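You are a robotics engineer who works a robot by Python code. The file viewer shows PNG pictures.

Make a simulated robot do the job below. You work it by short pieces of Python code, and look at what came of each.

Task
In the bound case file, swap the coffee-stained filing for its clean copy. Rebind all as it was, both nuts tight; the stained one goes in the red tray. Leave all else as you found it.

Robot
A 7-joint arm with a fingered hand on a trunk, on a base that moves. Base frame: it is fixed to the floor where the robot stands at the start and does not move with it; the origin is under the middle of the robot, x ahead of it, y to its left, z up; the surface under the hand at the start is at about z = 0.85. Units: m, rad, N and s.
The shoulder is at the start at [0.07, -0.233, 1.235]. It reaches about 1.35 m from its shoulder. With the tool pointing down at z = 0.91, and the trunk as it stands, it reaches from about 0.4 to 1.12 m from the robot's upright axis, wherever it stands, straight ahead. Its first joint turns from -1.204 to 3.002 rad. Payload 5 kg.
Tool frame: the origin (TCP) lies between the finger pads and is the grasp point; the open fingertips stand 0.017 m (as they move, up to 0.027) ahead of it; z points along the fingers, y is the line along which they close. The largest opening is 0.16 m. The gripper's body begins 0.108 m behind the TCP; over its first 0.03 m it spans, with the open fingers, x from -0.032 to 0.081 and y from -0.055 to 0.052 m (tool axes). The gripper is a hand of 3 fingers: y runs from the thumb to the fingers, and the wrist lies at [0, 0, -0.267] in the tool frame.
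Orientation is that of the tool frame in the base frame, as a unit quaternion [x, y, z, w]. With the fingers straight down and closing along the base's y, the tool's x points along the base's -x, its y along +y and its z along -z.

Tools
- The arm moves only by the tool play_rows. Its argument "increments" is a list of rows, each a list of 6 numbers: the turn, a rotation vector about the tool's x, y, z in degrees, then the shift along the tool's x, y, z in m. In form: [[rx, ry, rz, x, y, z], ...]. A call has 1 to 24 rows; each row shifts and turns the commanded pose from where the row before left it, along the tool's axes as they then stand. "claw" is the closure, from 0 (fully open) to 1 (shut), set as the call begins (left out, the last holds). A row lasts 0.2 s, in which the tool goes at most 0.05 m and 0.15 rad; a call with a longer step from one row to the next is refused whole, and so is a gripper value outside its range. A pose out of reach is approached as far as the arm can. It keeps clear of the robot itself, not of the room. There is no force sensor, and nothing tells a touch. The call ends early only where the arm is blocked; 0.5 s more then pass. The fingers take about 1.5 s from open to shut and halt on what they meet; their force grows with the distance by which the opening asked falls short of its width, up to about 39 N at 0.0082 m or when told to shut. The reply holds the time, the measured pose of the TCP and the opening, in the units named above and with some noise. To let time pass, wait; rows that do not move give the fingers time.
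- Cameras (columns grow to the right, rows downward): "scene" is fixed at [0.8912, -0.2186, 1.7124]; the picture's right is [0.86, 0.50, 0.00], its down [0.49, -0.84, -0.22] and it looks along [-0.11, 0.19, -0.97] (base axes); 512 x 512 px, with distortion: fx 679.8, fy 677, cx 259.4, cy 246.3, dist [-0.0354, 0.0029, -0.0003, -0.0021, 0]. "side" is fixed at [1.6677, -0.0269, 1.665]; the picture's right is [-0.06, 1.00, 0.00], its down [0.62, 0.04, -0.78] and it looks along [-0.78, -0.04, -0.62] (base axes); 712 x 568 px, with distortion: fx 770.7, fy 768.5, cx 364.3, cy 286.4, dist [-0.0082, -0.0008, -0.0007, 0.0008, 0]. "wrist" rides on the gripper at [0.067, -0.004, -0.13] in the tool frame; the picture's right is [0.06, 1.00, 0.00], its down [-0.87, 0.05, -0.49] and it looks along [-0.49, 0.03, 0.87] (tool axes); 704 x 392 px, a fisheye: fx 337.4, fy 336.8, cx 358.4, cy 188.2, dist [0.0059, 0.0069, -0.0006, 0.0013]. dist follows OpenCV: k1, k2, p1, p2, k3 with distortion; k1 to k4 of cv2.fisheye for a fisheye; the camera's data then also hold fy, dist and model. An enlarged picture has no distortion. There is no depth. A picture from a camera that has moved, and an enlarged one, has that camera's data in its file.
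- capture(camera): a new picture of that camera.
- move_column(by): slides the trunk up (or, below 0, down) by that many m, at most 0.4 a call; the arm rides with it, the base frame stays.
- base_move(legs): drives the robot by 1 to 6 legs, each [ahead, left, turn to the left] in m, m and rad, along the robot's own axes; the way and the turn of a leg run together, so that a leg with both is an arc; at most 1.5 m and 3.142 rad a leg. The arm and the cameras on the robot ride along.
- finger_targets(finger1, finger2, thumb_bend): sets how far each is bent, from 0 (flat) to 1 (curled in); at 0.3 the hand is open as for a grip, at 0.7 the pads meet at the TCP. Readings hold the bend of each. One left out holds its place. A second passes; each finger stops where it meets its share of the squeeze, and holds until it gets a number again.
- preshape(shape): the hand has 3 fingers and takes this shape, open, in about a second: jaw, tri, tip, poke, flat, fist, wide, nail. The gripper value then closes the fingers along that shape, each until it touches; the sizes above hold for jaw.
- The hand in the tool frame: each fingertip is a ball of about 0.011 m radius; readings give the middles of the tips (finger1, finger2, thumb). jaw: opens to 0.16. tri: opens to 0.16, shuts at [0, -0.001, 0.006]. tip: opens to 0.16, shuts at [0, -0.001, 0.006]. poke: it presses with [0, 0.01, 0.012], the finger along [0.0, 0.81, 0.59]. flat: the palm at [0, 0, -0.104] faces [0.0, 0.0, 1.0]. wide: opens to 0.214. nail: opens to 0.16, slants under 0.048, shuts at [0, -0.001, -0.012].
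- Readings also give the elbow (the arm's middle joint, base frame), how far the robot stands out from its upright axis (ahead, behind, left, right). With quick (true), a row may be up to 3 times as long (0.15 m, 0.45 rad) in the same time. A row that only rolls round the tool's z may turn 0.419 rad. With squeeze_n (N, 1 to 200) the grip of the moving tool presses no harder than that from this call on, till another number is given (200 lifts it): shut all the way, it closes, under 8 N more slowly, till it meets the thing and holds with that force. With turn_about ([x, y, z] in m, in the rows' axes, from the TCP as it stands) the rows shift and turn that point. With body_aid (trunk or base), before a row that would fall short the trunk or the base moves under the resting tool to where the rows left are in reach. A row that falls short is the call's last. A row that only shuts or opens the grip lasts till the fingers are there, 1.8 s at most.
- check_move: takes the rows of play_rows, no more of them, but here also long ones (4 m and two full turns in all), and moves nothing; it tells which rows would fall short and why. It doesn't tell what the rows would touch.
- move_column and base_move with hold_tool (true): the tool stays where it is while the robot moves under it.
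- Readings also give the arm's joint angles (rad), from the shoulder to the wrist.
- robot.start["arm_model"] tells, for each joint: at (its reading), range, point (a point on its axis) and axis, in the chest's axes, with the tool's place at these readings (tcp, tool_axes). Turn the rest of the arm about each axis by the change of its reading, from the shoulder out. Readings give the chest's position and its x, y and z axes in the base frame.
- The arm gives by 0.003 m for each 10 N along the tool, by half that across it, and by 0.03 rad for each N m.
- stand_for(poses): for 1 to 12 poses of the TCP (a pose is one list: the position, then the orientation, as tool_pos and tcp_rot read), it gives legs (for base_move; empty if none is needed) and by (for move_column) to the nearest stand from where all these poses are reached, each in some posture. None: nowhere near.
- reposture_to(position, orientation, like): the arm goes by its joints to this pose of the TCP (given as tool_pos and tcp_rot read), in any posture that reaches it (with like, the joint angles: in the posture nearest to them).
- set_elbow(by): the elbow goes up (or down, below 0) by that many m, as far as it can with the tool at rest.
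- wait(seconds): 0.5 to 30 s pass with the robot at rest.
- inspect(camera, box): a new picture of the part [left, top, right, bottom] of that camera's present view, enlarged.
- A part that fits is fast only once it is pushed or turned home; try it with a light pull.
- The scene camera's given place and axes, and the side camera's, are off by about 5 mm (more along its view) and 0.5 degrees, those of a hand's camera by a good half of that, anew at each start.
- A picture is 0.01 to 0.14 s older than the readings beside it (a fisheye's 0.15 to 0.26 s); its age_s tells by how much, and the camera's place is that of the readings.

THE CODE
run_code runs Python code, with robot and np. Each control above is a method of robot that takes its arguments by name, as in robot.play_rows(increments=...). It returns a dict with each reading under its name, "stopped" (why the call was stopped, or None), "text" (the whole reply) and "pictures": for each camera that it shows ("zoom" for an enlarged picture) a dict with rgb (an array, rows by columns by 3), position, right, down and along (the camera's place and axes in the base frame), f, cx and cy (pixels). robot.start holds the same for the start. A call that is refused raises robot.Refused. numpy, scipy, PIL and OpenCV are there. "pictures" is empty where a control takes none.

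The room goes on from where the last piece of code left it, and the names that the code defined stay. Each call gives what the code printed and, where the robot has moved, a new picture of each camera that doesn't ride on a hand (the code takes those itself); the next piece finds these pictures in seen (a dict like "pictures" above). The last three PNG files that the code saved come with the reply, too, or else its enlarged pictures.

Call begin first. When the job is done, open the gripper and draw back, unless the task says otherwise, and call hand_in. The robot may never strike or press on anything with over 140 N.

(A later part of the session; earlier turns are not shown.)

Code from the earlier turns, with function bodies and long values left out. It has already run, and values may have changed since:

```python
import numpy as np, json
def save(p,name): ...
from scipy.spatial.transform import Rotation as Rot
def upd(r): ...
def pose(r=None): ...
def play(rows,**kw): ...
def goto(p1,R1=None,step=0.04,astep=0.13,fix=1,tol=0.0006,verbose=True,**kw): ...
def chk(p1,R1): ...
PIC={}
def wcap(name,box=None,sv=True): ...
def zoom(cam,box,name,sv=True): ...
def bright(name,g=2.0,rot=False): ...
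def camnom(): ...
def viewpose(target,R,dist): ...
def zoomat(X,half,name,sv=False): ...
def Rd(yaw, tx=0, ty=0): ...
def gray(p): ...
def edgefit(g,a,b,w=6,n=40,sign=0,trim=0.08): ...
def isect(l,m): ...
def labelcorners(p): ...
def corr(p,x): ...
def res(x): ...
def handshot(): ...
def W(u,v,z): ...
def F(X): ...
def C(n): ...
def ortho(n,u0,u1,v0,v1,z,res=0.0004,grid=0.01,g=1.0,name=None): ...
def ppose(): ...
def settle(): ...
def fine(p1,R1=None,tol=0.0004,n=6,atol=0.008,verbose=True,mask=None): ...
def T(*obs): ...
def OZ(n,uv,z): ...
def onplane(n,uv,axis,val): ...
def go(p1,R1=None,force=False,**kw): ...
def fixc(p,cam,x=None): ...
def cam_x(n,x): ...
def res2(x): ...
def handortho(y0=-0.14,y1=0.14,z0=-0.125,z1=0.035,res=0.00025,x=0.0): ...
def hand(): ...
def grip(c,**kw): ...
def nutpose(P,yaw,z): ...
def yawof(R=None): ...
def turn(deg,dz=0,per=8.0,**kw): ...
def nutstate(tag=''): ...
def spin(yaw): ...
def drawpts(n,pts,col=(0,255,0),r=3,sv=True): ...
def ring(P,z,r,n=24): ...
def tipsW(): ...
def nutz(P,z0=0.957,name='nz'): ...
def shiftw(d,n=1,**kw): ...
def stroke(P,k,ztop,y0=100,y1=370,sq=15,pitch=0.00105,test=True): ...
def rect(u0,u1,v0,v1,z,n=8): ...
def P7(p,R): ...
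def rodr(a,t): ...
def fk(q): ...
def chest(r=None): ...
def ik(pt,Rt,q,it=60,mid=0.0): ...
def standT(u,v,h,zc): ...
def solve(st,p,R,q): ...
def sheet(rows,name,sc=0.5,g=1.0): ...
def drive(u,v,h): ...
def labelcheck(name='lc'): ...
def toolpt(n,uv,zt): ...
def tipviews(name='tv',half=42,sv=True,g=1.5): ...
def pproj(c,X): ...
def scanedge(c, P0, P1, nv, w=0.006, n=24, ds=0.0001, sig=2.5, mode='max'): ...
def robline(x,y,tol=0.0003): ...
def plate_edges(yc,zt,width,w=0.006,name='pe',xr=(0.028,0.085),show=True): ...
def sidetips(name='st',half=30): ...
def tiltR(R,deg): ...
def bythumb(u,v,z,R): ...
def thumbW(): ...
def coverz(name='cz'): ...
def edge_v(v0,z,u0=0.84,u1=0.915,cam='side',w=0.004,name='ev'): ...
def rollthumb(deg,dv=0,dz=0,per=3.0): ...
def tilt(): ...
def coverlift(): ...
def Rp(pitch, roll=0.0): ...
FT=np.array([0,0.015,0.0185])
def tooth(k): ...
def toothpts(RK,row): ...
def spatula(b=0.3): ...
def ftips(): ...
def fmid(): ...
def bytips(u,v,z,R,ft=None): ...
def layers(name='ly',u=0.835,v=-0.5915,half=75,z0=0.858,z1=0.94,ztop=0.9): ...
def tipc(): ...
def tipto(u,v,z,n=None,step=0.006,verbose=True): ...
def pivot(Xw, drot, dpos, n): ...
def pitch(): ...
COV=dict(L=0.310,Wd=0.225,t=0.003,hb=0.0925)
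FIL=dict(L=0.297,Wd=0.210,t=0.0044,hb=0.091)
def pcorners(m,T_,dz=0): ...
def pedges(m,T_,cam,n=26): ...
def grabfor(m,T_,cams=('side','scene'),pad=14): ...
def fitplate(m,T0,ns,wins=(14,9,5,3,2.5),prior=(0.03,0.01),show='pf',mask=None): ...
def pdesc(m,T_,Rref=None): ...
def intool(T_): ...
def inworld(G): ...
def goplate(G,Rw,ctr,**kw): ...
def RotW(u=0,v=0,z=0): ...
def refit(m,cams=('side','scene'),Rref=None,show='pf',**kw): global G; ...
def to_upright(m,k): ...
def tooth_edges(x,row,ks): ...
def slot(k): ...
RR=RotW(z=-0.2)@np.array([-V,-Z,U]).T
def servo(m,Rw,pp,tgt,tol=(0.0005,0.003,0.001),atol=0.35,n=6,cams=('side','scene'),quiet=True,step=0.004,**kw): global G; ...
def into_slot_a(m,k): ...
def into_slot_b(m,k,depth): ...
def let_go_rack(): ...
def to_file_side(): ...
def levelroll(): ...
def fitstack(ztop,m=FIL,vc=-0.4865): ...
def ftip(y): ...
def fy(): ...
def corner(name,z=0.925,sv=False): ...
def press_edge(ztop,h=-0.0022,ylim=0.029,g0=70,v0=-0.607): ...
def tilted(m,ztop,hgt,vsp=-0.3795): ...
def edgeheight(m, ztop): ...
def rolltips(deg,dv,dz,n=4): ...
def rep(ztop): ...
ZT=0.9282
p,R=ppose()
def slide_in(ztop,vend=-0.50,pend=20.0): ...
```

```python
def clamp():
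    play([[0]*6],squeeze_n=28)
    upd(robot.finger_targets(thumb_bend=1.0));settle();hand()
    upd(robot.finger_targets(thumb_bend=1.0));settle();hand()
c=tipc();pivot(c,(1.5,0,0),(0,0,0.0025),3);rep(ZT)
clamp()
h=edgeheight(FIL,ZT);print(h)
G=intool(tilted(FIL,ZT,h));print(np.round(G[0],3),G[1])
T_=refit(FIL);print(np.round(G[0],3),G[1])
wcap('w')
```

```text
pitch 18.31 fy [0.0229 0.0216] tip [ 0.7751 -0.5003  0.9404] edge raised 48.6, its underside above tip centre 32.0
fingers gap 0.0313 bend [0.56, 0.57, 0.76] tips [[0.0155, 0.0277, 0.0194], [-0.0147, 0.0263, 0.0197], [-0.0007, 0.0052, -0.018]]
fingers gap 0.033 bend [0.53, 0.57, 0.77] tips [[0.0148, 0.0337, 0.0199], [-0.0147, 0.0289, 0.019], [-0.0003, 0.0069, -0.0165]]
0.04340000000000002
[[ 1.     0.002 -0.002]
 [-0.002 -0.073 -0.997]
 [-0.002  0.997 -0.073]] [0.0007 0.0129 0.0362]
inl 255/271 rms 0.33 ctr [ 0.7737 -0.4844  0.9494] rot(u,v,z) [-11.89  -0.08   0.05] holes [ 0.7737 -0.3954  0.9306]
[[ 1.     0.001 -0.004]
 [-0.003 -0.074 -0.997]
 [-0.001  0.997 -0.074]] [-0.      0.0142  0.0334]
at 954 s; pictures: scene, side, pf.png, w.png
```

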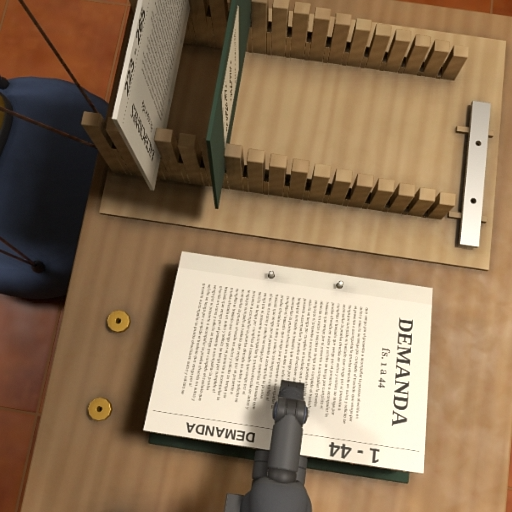

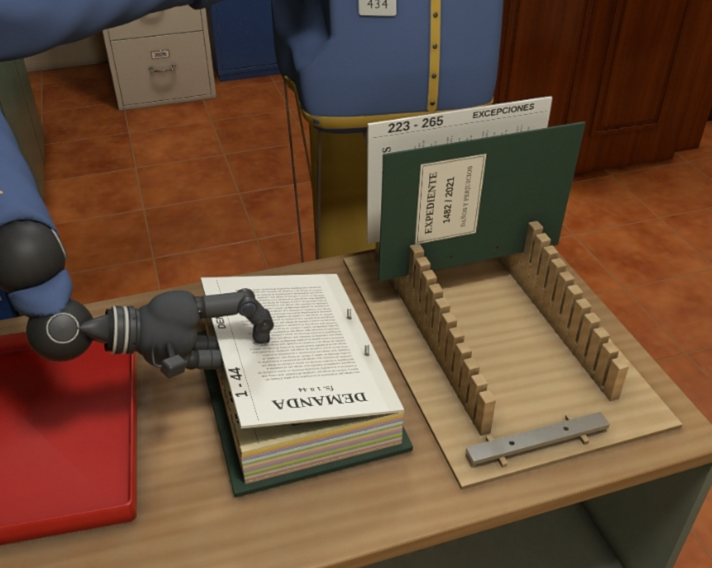

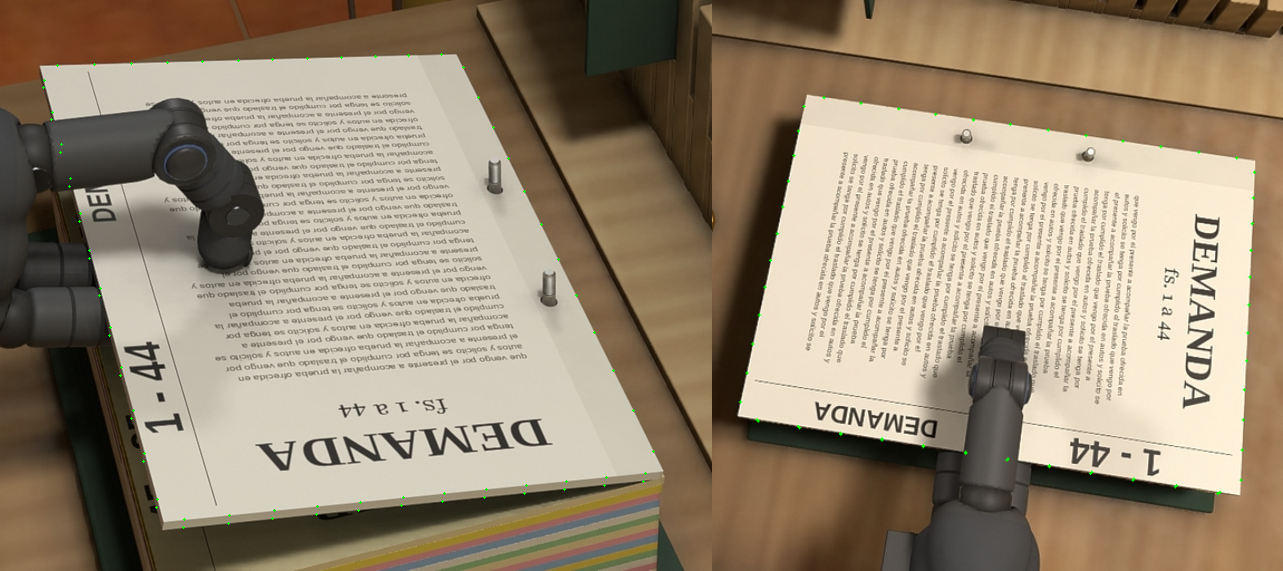

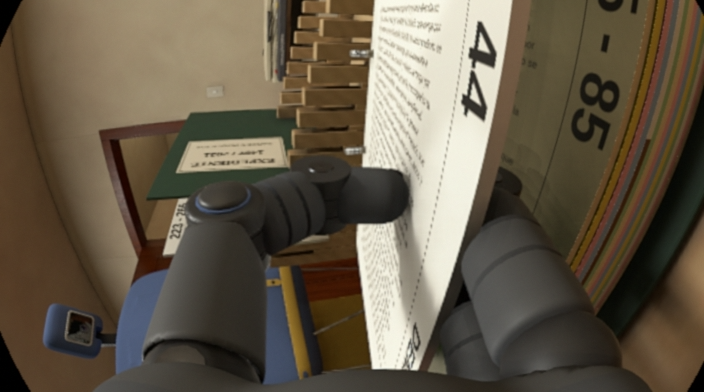

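```python
print(pitch())
def holes(m,T_=None):
    T_=inworld(G) if T_ is None else T_
    return F(T_[1]+T_[0]@[0,m['hb'],-m['t']/2])
pivot(holes(FIL),(2,0,0),(0,0,0.008),5);hand();T_=refit(FIL);print(pitch(),np.round(G[0],3),G[1])
wcap('w')
```

```text
16.13
fingers gap 0.0315 bend [0.54, 0.56, 0.78] tips [[0.0156, 0.0332, 0.0205], [-0.0149, 0.0302, 0.0205], [0.0001, 0.0076, -0.0166]]
inl 257/271 rms 0.29 ctr [ 0.7737 -0.4842  0.9506] rot(u,v,z) [-12.54  -0.07   0.08] holes [ 0.7736 -0.3954  0.9308]
15.32 [[ 1.     0.002 -0.005]
 [-0.005 -0.048 -0.999]
 [-0.002  0.999 -0.048]] [-0.0006  0.0168  0.033 ]
at 956 s; pictures: scene, side, pf.png, w.png
```

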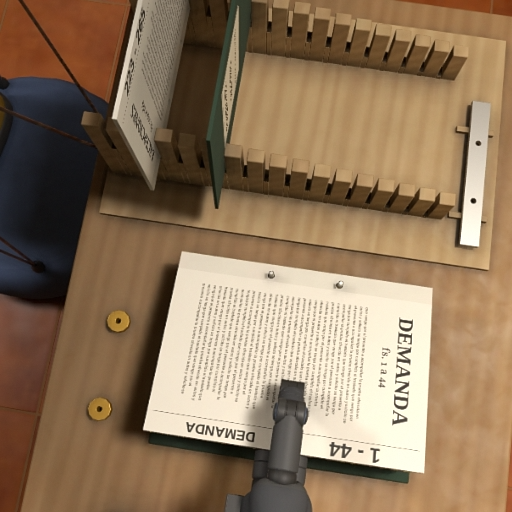

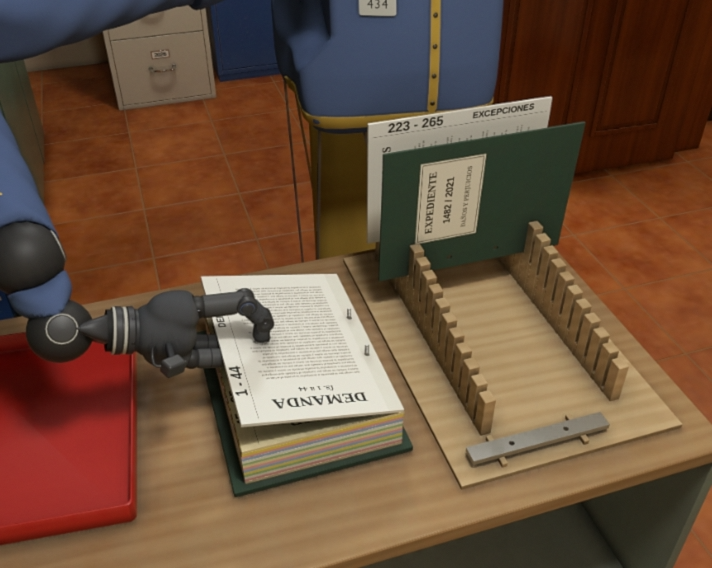

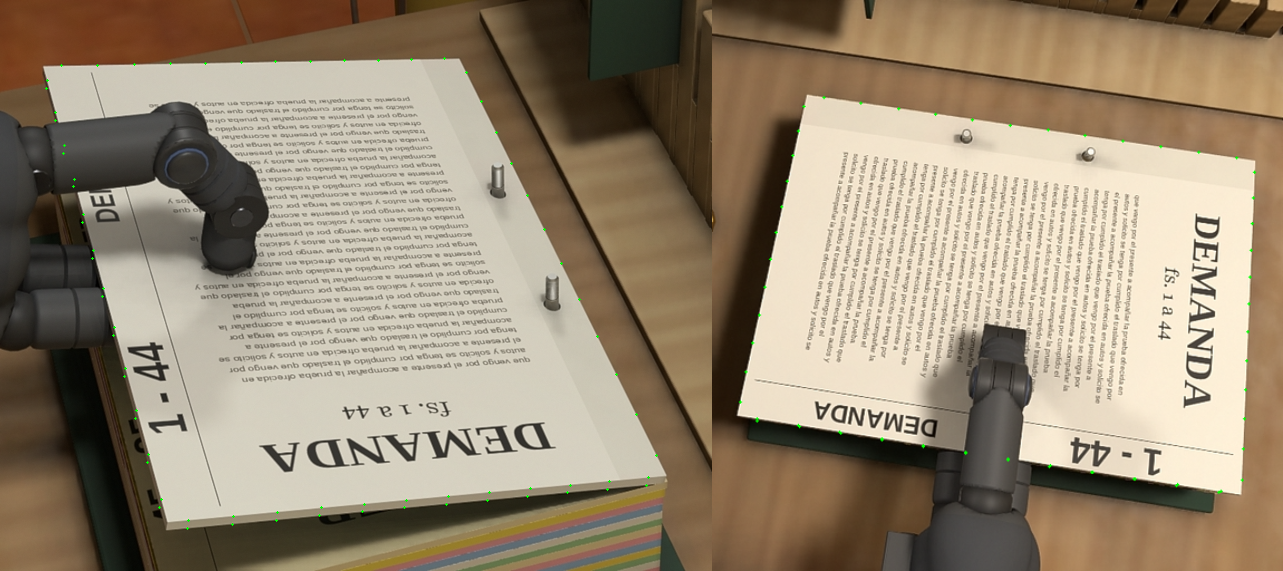

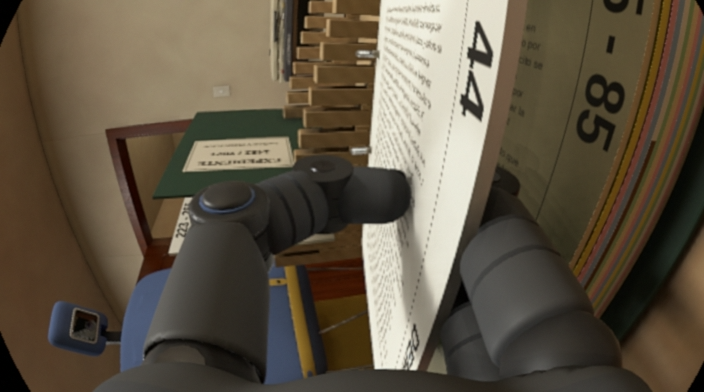

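```python
pivot(holes(FIL),(3,0,0),(0,0,0.008),5);hand();T_=refit(FIL);print(pitch(),np.round(G[0],3),G[1])
pivot(holes(FIL),(3,0,0),(0,0,0.008),5);hand();T_=refit(FIL);print(pitch(),np.round(G[0],3),G[1])
wcap('w')
```

```text
fingers gap 0.0326 bend [0.53, 0.55, 0.8] tips [[0.0142, 0.0343, 0.0207], [-0.0151, 0.0322, 0.0196], [0.0001, 0.0102, -0.0182]]
inl 256/271 rms 0.29 ctr [ 0.774  -0.4845  0.9496] rot(u,v,z) [-11.91  -0.07   0.08] holes [ 0.7739 -0.3954  0.9308]
12.71 [[ 1.     0.004 -0.004]
 [-0.004 -0.014 -1.   ]
 [-0.004  1.    -0.014]] [-0.0007  0.0195  0.0343]
fingers gap 0.0338 bend [0.52, 0.53, 0.82] tips [[0.0151, 0.037, 0.0203], [-0.0157, 0.0355, 0.0204], [-0.0001, 0.0109, -0.0188]]
inl 251/271 rms 0.32 ctr [ 0.7736 -0.4849  0.9479] rot(u,v,z) [-10.92  -0.14   0.05] holes [ 0.7736 -0.3955  0.9307]
9.92 [[ 1.     0.004 -0.008]
 [-0.008  0.018 -1.   ]
 [-0.004  1.     0.018]] [-0.0006  0.0232  0.034 ]
at 960 s; pictures: scene, side, pf.png, w.png
```

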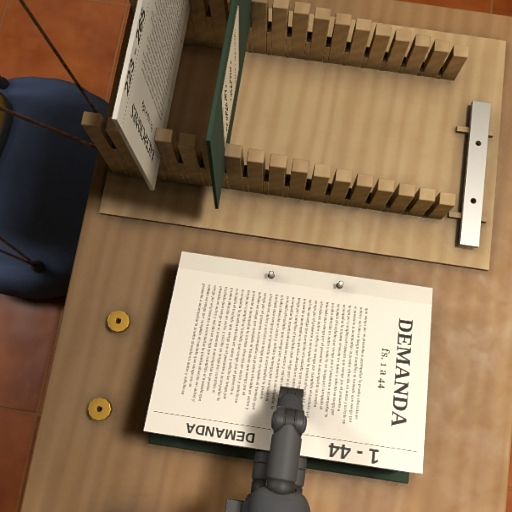

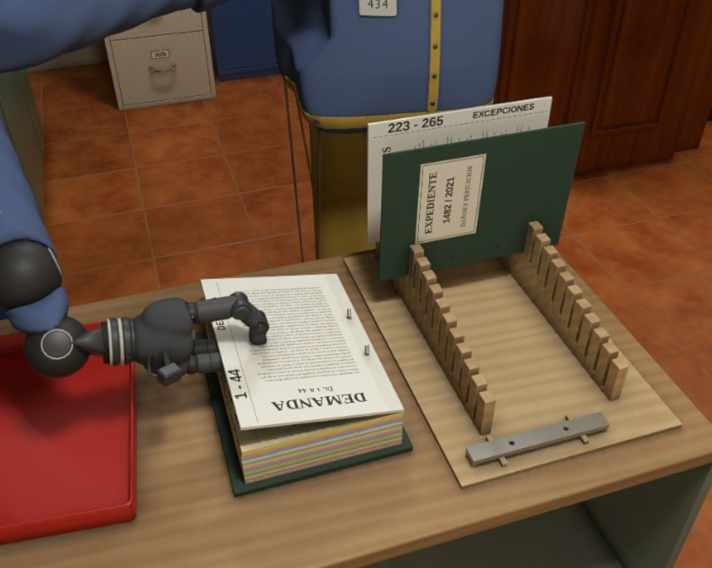

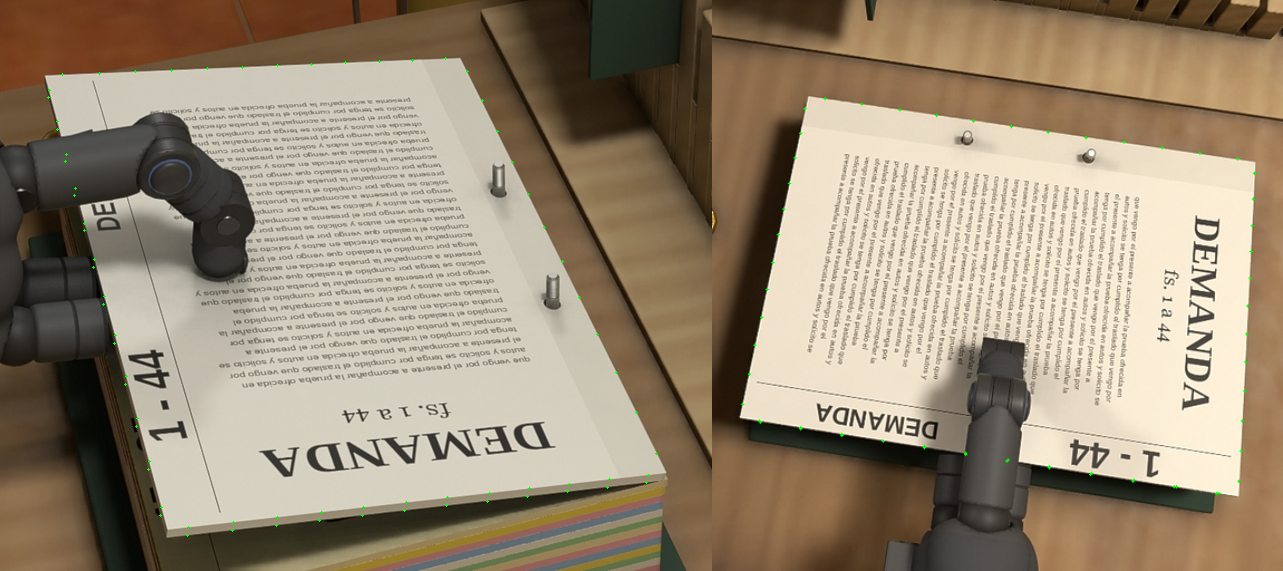

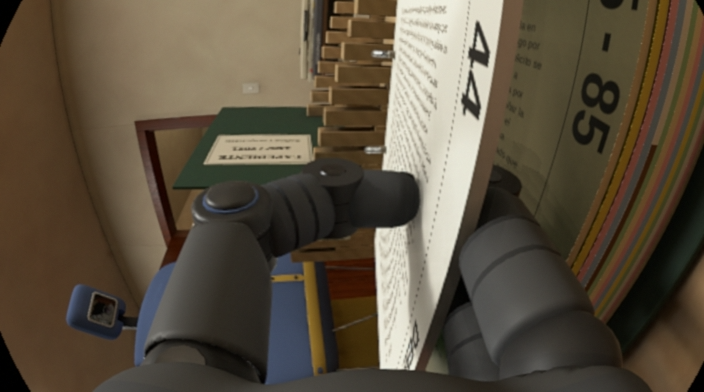

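```python
shiftw([0,0,0.006],3);hand();T_=refit(FIL);print(pitch(),np.round(G[0],3),G[1])
upd(robot.wait(seconds=2));hand()
shiftw([0,0,0.006],3);hand();T_=refit(FIL);print(pitch(),np.round(G[0],3),G[1])
wcap('w')
```

```text
fingers gap 0.0337 bend [0.51, 0.53, 0.83] tips [[0.0149, 0.0376, 0.02], [-0.0143, 0.0371, 0.0208], [0.0004, 0.0121, -0.0181]]
inl 252/271 rms 0.30 ctr [ 0.7737 -0.4841  0.9515] rot(u,v,z) [-12.97  -0.09   0.07] holes [ 0.7735 -0.3954  0.9311]
10.5 [[ 1.     0.004 -0.006]
 [-0.006  0.043 -0.999]
 [-0.004  0.999  0.043]] [-0.0012  0.0251  0.0352]
fingers gap 0.0335 bend [0.51, 0.53, 0.84] tips [[0.0149, 0.0376, 0.02], [-0.0143, 0.0371, 0.0208], [0.0004, 0.0121, -0.0181]]
fingers gap 0.0337 bend [0.51, 0.52, 0.83] tips [[0.0149, 0.0376, 0.02], [-0.0143, 0.0371, 0.0208], [-0.0004, 0.0133, -0.0181]]
inl 254/271 rms 0.32 ctr [ 0.7739 -0.484   0.9562] rot(u,v,z) [-13.28  -0.15   0.06] holes [ 0.7738 -0.3954  0.9353]
10.48 [[ 1.     0.005 -0.008]
 [-0.008  0.049 -0.999]
 [-0.005  0.999  0.049]] [-0.0011  0.0242  0.0348]
at 965 s; pictures: scene, side, pf.png, w.png
```

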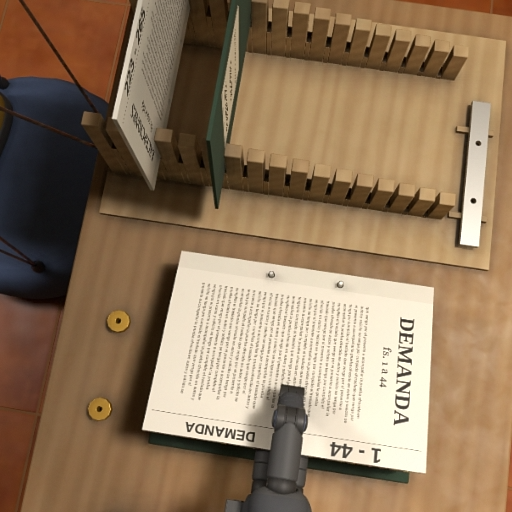

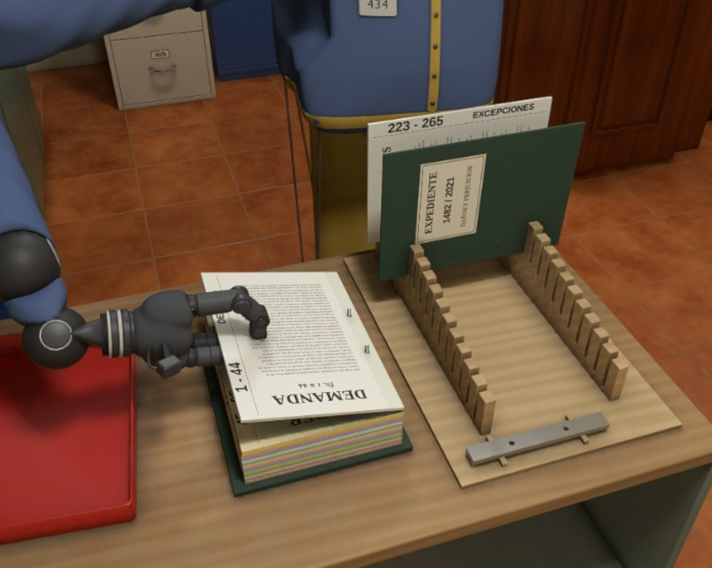

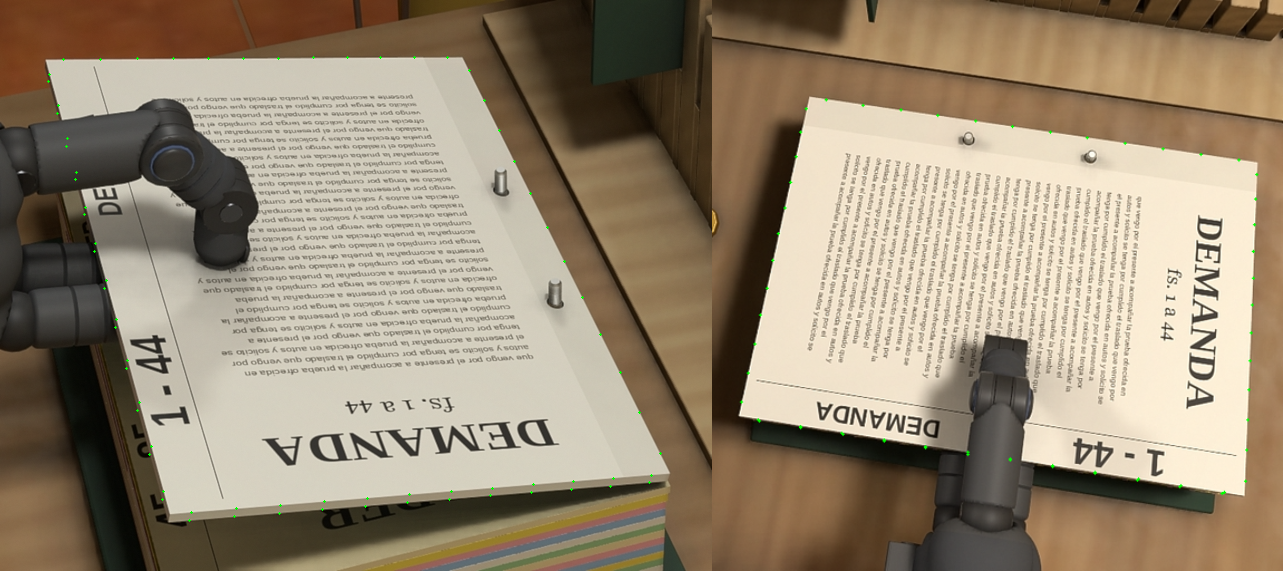

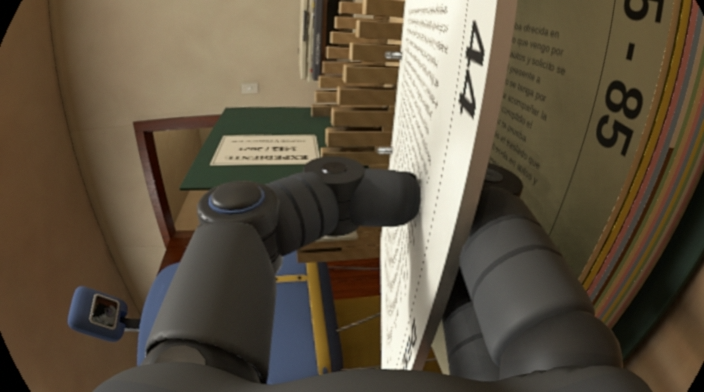

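```python
pivot(holes(FIL),(3,0,0),(0,0,0.010),6);hand();T_=refit(FIL)
pivot(holes(FIL),(2,0,0),(0,0,0.010),6);hand();T_=refit(FIL)
shiftw([0,0,0.02],6);hand();T_=refit(FIL);print(pitch(),np.round(G[0],3),G[1])
wcap('w')
```

```text
fingers gap 0.0337 bend [0.51, 0.52, 0.83] tips [[0.0149, 0.0376, 0.02], [-0.0143, 0.0371, 0.0208], [-0.0004, 0.0132, -0.0188]]
inl 248/271 rms 0.30 ctr [ 0.7732 -0.4854  0.9609] rot(u,v,z) [-10.08  -0.44   0.03] holes [ 0.7732 -0.3958  0.945 ]
fingers gap 0.034 bend [0.51, 0.52, 0.83] tips [[0.0149, 0.0376, 0.02], [-0.0143, 0.0371, 0.0208], [0.0001, 0.0134, -0.0185]]
inl 252/271 rms 0.30 ctr [ 0.773  -0.4894  0.9695] rot(u,v,z) [-8.16 -0.5  -0.19] holes [ 0.7734 -0.3993  0.9565]
fingers gap 0.0341 bend [0.51, 0.53, 0.83] tips [[0.0149, 0.0376, 0.02], [-0.0143, 0.0371, 0.0208], [0.001, 0.0118, -0.0189]]
inl 252/271 rms 0.33 ctr [ 0.7745 -0.4891  0.9904] rot(u,v,z) [-8.1  -0.45 -0.16] holes [ 0.7748 -0.399   0.9776]
5.76 [[ 1.     0.005 -0.011]
 [-0.011  0.041 -0.999]
 [-0.005  0.999  0.041]] [-0.0005  0.0246  0.0349]
at 971 s; pictures: scene, side, pf.png, w.png
```

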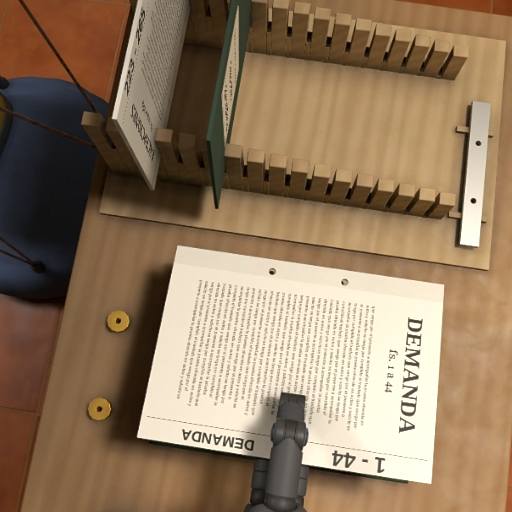

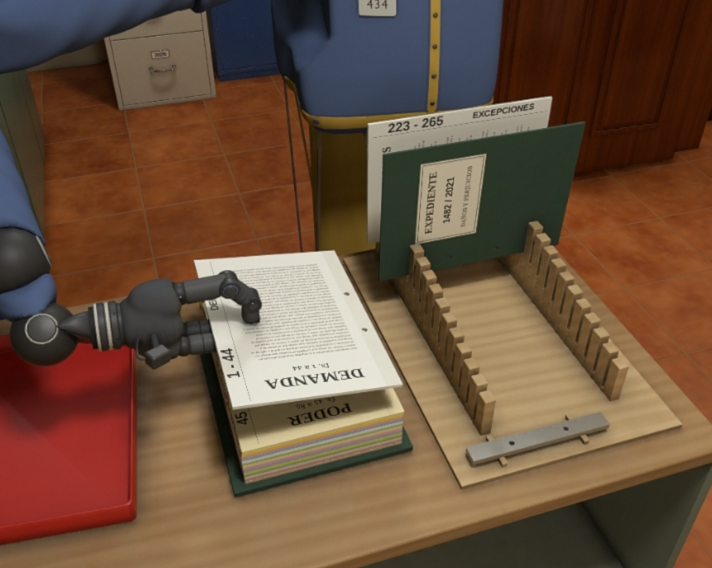

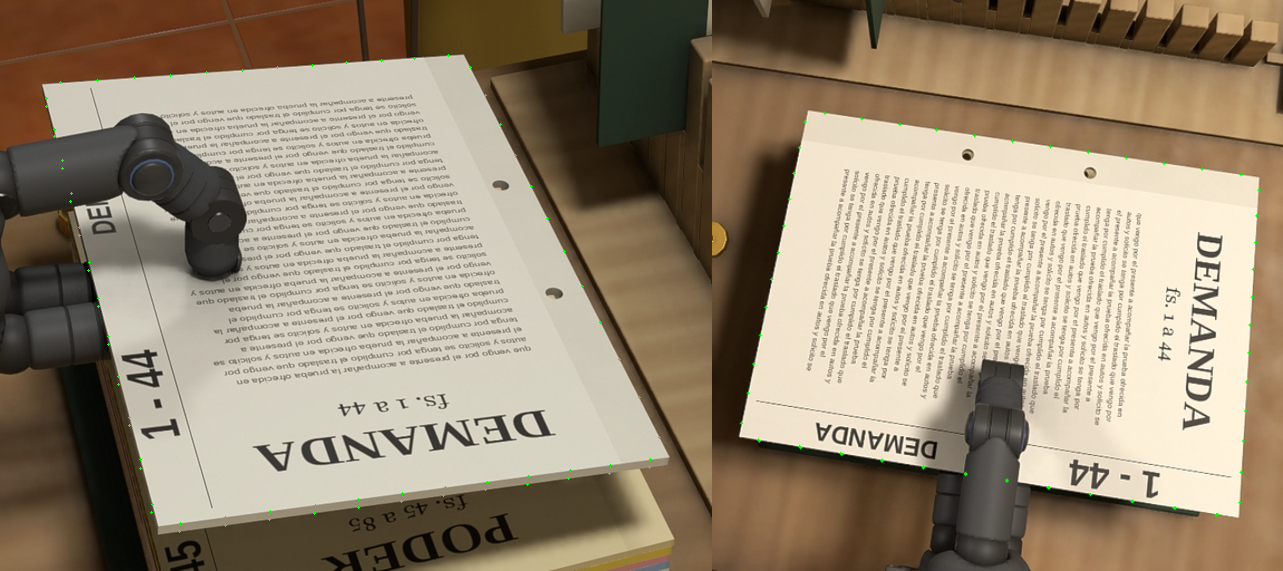

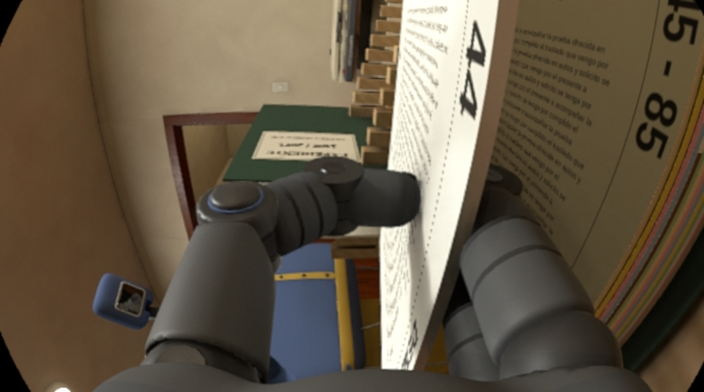

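```python
def standing(m,k,show='st',lean=0.0,v=-0.169,**kw):
    s=slot(k);R=RotW(v=lean)@RR;T0=(R,W(s['u'],v,s['zb'])-R@np.array([0,m['Wd']/2,-m['t']/2]))
    T_,info=fitplate(m,T0,grabfor(m,T0),show=show,**kw)
    print(k,info,pdesc(m,T_,RR),'top',F(T_[1]+T_[0]@[0,-m['Wd']/2,0]),'bottom',F(T_[1]+T_[0]@[0,m['Wd']/2,0]),'slot u',round(s['u'],4));return T_
TC=standing(COV,4)
print([ (k,np.round([slot(k)['u'],slot(k)['zfar'],slot(k)['znear'],slot(k)['zb']],4).tolist()) for k in range(1,15)])
to_upright(FIL,6);T_=refit(FIL,Rref=RR);print(np.round(G[0],3),G[1])
```

```text
4 inl 136/220 rms 0.49 ctr [ 0.6611 -0.1674  1.035 ] rot(u,v,z) [-0.31  1.68 -0.5 ] holes [ 0.6584 -0.1679  0.9426] top [ 0.6644 -0.1668  1.1475] bottom [ 0.6578 -0.168   0.9226] slot u 0.6585
[(1, [0.5808, 1.0011, 1.0072, 0.9416]), (2, [0.6067, 0.995, 1.0011, 0.9355]), (3, [0.6326, 0.989, 0.995, 0.9295]), (4, [0.6585, 0.9829, 0.989, 0.9234]), (5, [0.6844, 0.9769, 0.9829, 0.9174]), (6, [0.7103, 0.9708, 0.9769, 0.9113]), (7, [0.7362, 0.9647, 0.9708, 0.9052]), (8, [0.7621, 0.9587, 0.9647, 0.8992]), (9, [0.788, 0.9526, 0.9587, 0.8931]), (10, [0.8138, 0.9466, 0.9526, 0.8871]), (11, [0.8397, 0.9405, 0.9466, 0.881]), (12, [0.8656, 0.9344, 0.9405, 0.8749]), (13, [0.8915, 0.9284, 0.9344, 0.8689]), (14, [0.9174, 0.9223, 0.9284, 0.8628])]
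fingers gap 0.0341 bend [0.51, 0.53, 0.83] tips [[0.0149, 0.0365, 0.0194], [-0.0156, 0.0359, 0.0206], [-0.0003, 0.0121, -0.0192]]
t 986.9 at [ 0.7388 -0.1712  1.133 ] err [-1.4  1.1 -1.3] deg [0.04 0.27 0.09] q [2.225, 0.302, -1.915, 2.005, -1.176, 0.459, -0.026] gap 0.0341
fingers gap 0.0341 bend [0.51, 0.53, 0.83] tips [[0.0147, 0.037, 0.0201], [-0.0156, 0.0359, 0.0206], [0.0001, 0.0122, -0.0192]]
inl 242/247 rms 0.32 ctr [ 0.7154 -0.1722  1.0947] rot(u,v,z) [-0.38 -0.88  0.28] holes [ 0.7168 -0.1728  1.0037]
[[ 1.     0.012 -0.019]
 [-0.02   0.03  -0.999]
 [-0.012  0.999  0.03 ]] [0.0016 0.0251 0.0372]
at 987 s; pictures: scene, side, st.png, pf.png
```

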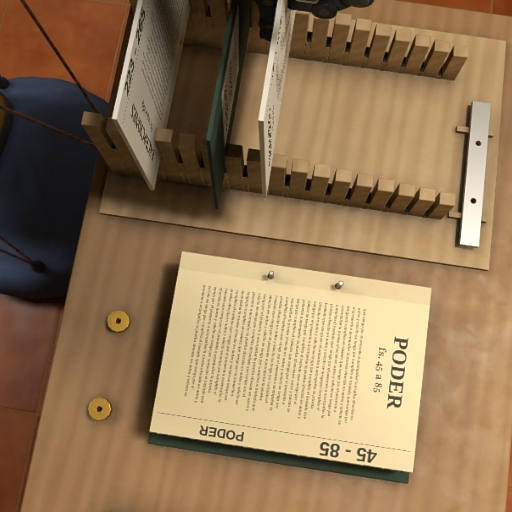

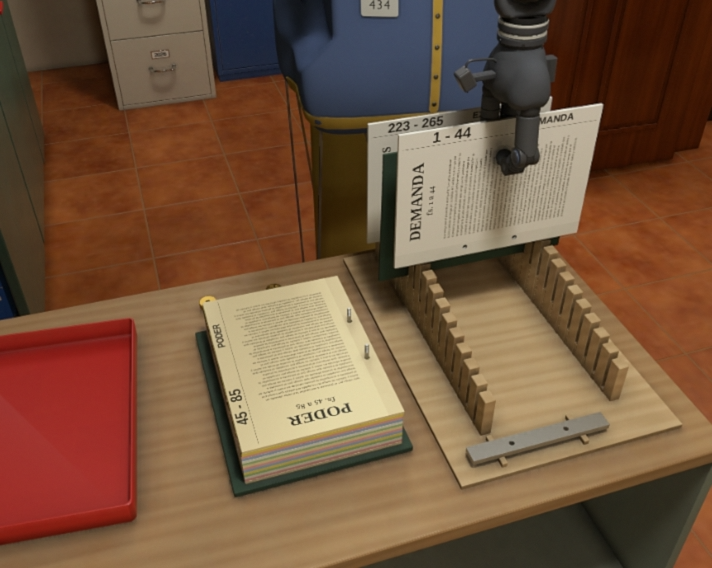

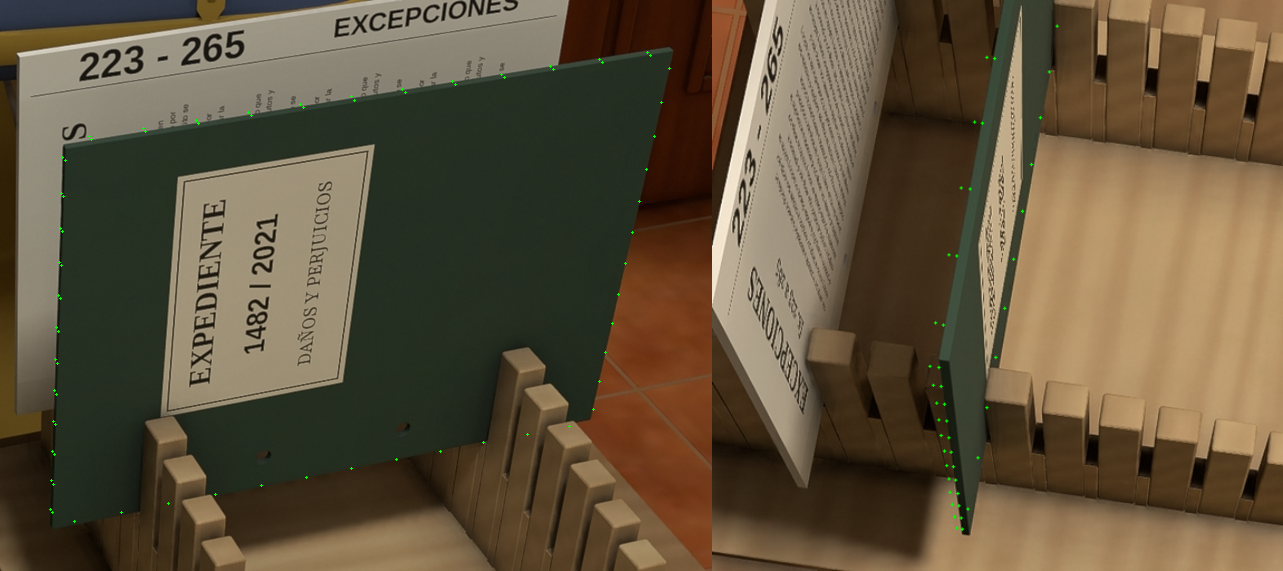

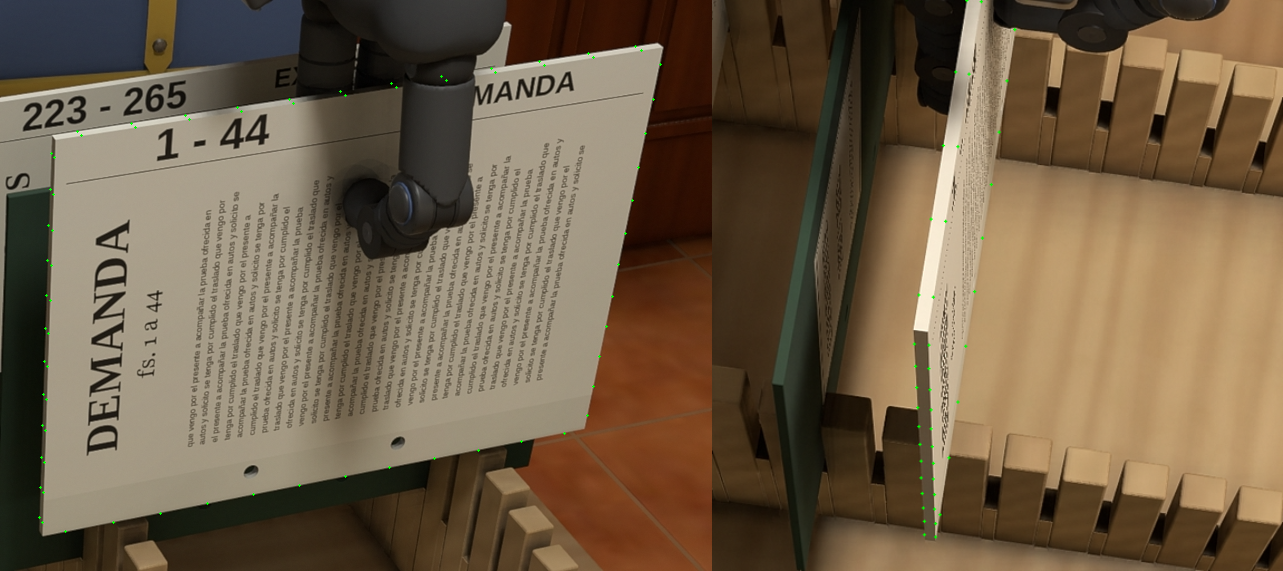

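```python
into_slot_a(FIL,6);T_=into_slot_b(FIL,6,0.006);hand()
zoom('scene',[170,0,370,200],'b',True)
```

```text
servo 2 inl 241/246 rms 0.32 at [ 0.7142 -0.1687  0.9737] err [ 0.1 -0.3  0.1] rot [-0.12  0.01  0.17]
 servo 1 inl 239/246 rms 0.30 at [ 0.7104 -0.169   0.9731] err [-0.4  0.   0.7] rot [-0.15  0.01  0.2 ]
inl 239/248 rms 0.31 ctr [ 0.711  -0.1698  1.0694] rot(u,v,z) [ 0.17 -0.29  0.23] holes [ 0.7114 -0.1696  0.9784]
  bottom z [ 0.7115 -0.1695  0.9644] slot [0.7103 0.9708 0.9113] tool moved [-0.0009 -0.0002 -0.0086] slip [0.3 0.7 0. ]
fingers gap 0.034 bend [0.51, 0.53, 0.82] tips [[0.0146, 0.037, 0.0195], [-0.0156, 0.0359, 0.0206], [0.0001, 0.0122, -0.0192]]
at 992 s; pictures: scene, side, pf.png, b.png
```

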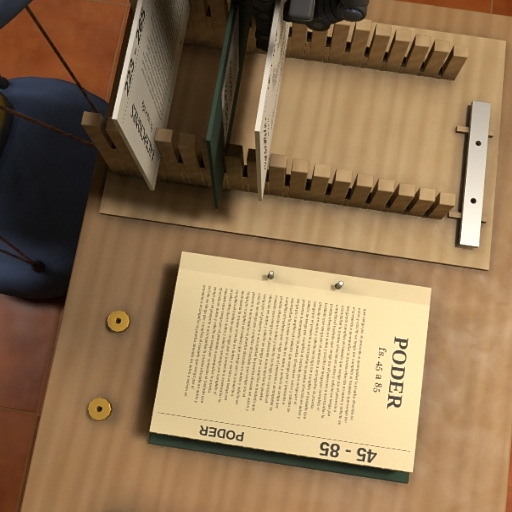

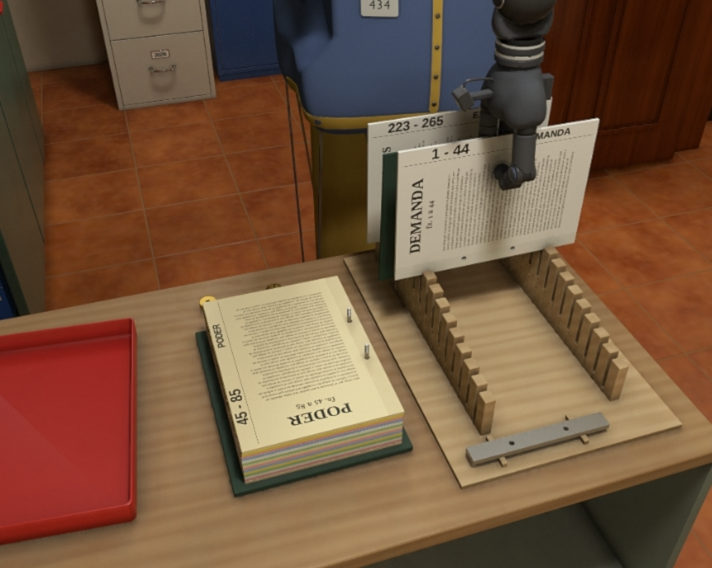

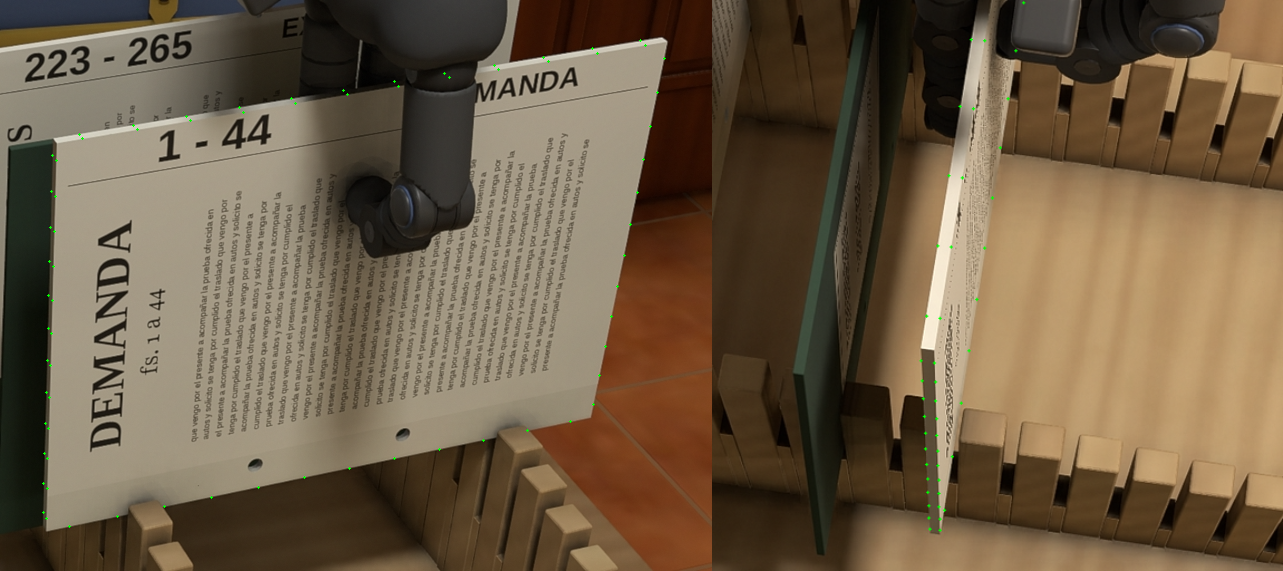

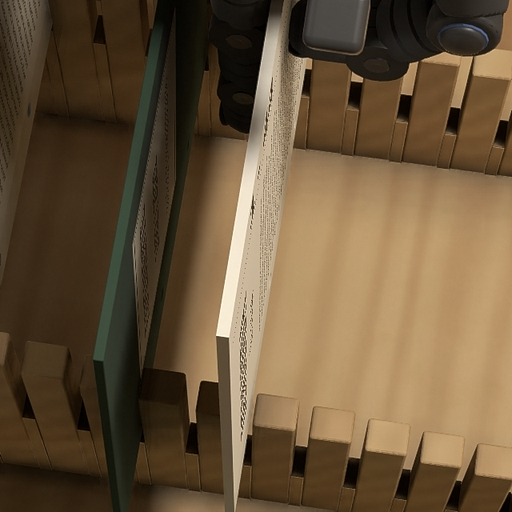

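```python
T_=into_slot_b(FIL,6,0.035);hand();T_=into_slot_b(FIL,6,0.059);hand();print(np.round(G[0],3),G[1]);print(F(pose()[0]),np.round(np.degrees(F(Rot.from_matrix(ppose()[1]@Rd(270).T).as_rotvec())),2))
wcap('w')
```

```text
inl 243/251 rms 0.32 ctr [ 0.7119 -0.1699  1.0411] rot(u,v,z) [ 0.1   0.05 -0.06] holes [ 0.7119 -0.1697  0.9501]
  bottom z [ 0.7119 -0.1697  0.9361] slot [0.7103 0.9708 0.9113] tool moved [ 0.0008  0.0003 -0.0278] slip [ 0.4 -0.2  0.5]
fingers gap 0.034 bend [0.51, 0.53, 0.82] tips [[0.0146, 0.037, 0.0195], [-0.0156, 0.0359, 0.0206], [0.0001, 0.0122, -0.0192]]
inl 239/252 rms 0.31 ctr [ 0.7114 -0.1694  1.0167] rot(u,v,z) [-0.01 -0.07  0.15] holes [ 0.7115 -0.1694  0.9257]
  bottom z [ 0.7116 -0.1694  0.9117] slot [0.7103 0.9708 0.9113] tool moved [-0.0006  0.0002 -0.0247] slip [-0.3 -0.  -0.3]
fingers gap 0.034 bend [0.51, 0.53, 0.82] tips [[0.0146, 0.037, 0.0195], [-0.0156, 0.0359, 0.0206], [0.0001, 0.0122, -0.0192]]
[[ 1.     0.012 -0.024]
 [-0.024  0.027 -0.999]
 [-0.012  1.     0.027]] [0.0012 0.0251 0.0365]
[ 0.7355 -0.1693  1.0539] [ 0.69 -1.63 -1.42]
at 997 s; pictures: scene, side, pf.png, w.png
```

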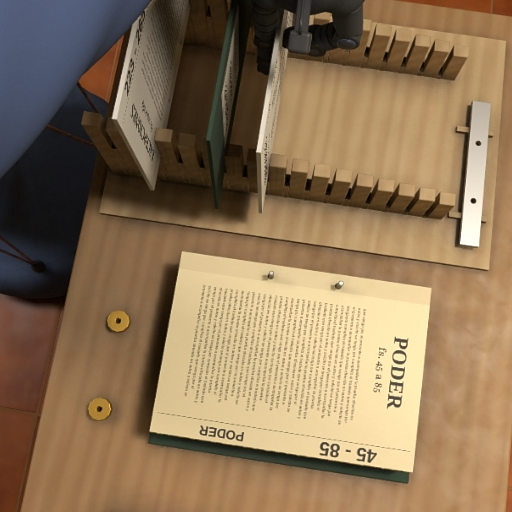

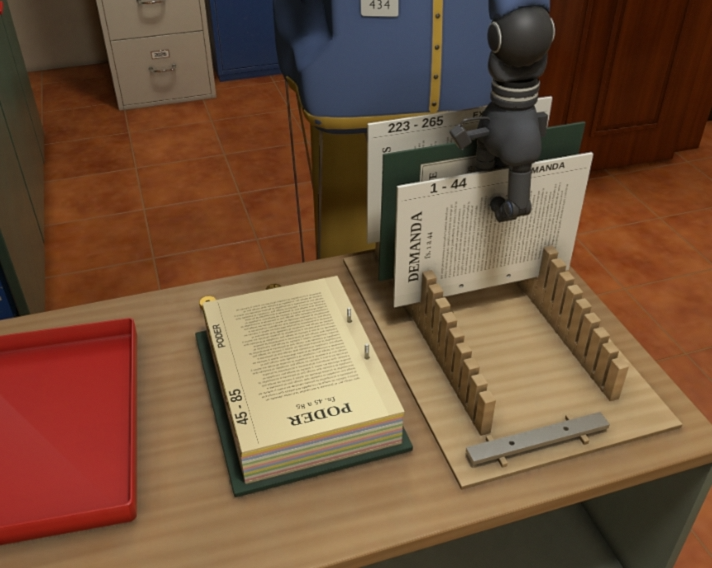

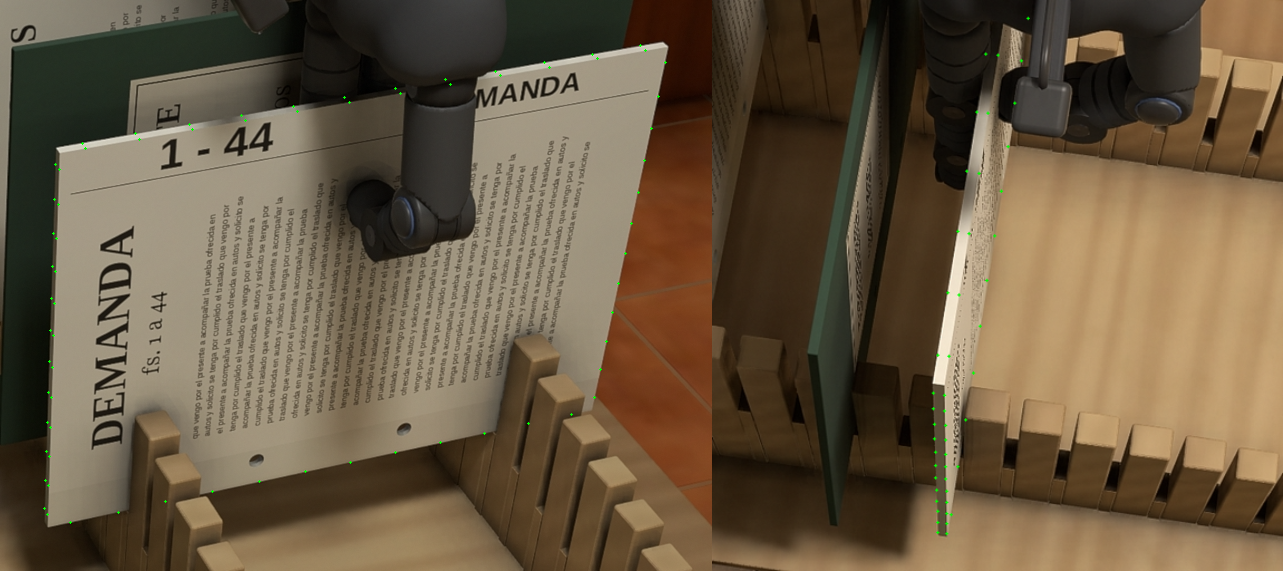

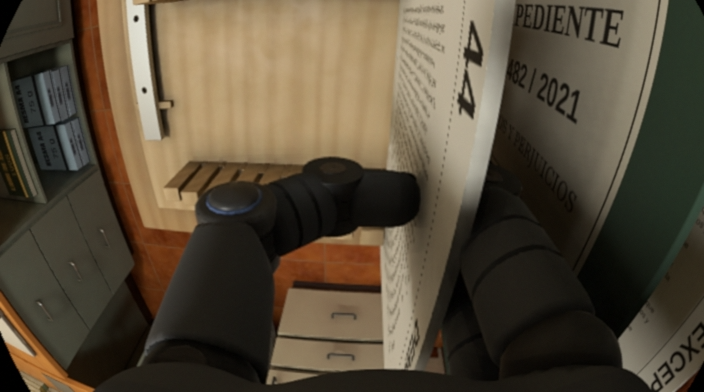

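```python
def release_rack(back=0.003):
    upd(robot.finger_targets(thumb_bend=0.62));hand()
    shiftw([-back,0,0],2)
    upd(robot.finger_targets(thumb_bend=0.45));hand()
    shiftw([0,0,0.03],5)
    shiftw([0,0,0.11],7)
release_rack()
T_=standing(FIL,6);TC=standing(COV,4,lean=2.5,show='st2')
```

```text
fingers gap 0.0508 bend [0.52, 0.53, 0.62] tips [[0.0151, 0.0365, 0.0202], [-0.0156, 0.0359, 0.0206], [0.0003, -0.025, 0.0027]]
fingers gap 0.0852 bend [0.52, 0.53, 0.46] tips [[0.0151, 0.0365, 0.0202], [-0.0156, 0.0359, 0.0206], [-0.0001, -0.0607, 0.0049]]
6 inl 243/257 rms 0.33 ctr [ 0.7144 -0.1696  1.0164] rot(u,v,z) [-0.16  1.5   0.19] holes [ 0.712  -0.1699  0.9254] top [ 0.7172 -0.1693  1.1214] bottom [ 0.7117 -0.1699  0.9114] slot u 0.7103
4 inl 133/206 rms 0.51 ctr [ 0.6651 -0.1696  1.0382] rot(u,v,z) [ 0.37  2.84 -0.22] holes [ 0.6605 -0.169   0.9458] top [ 0.6707 -0.1704  1.1506] bottom [ 0.6595 -0.1689  0.9259] slot u 0.6585
at 1005 s; pictures: scene, side, st.png, st2.png
```

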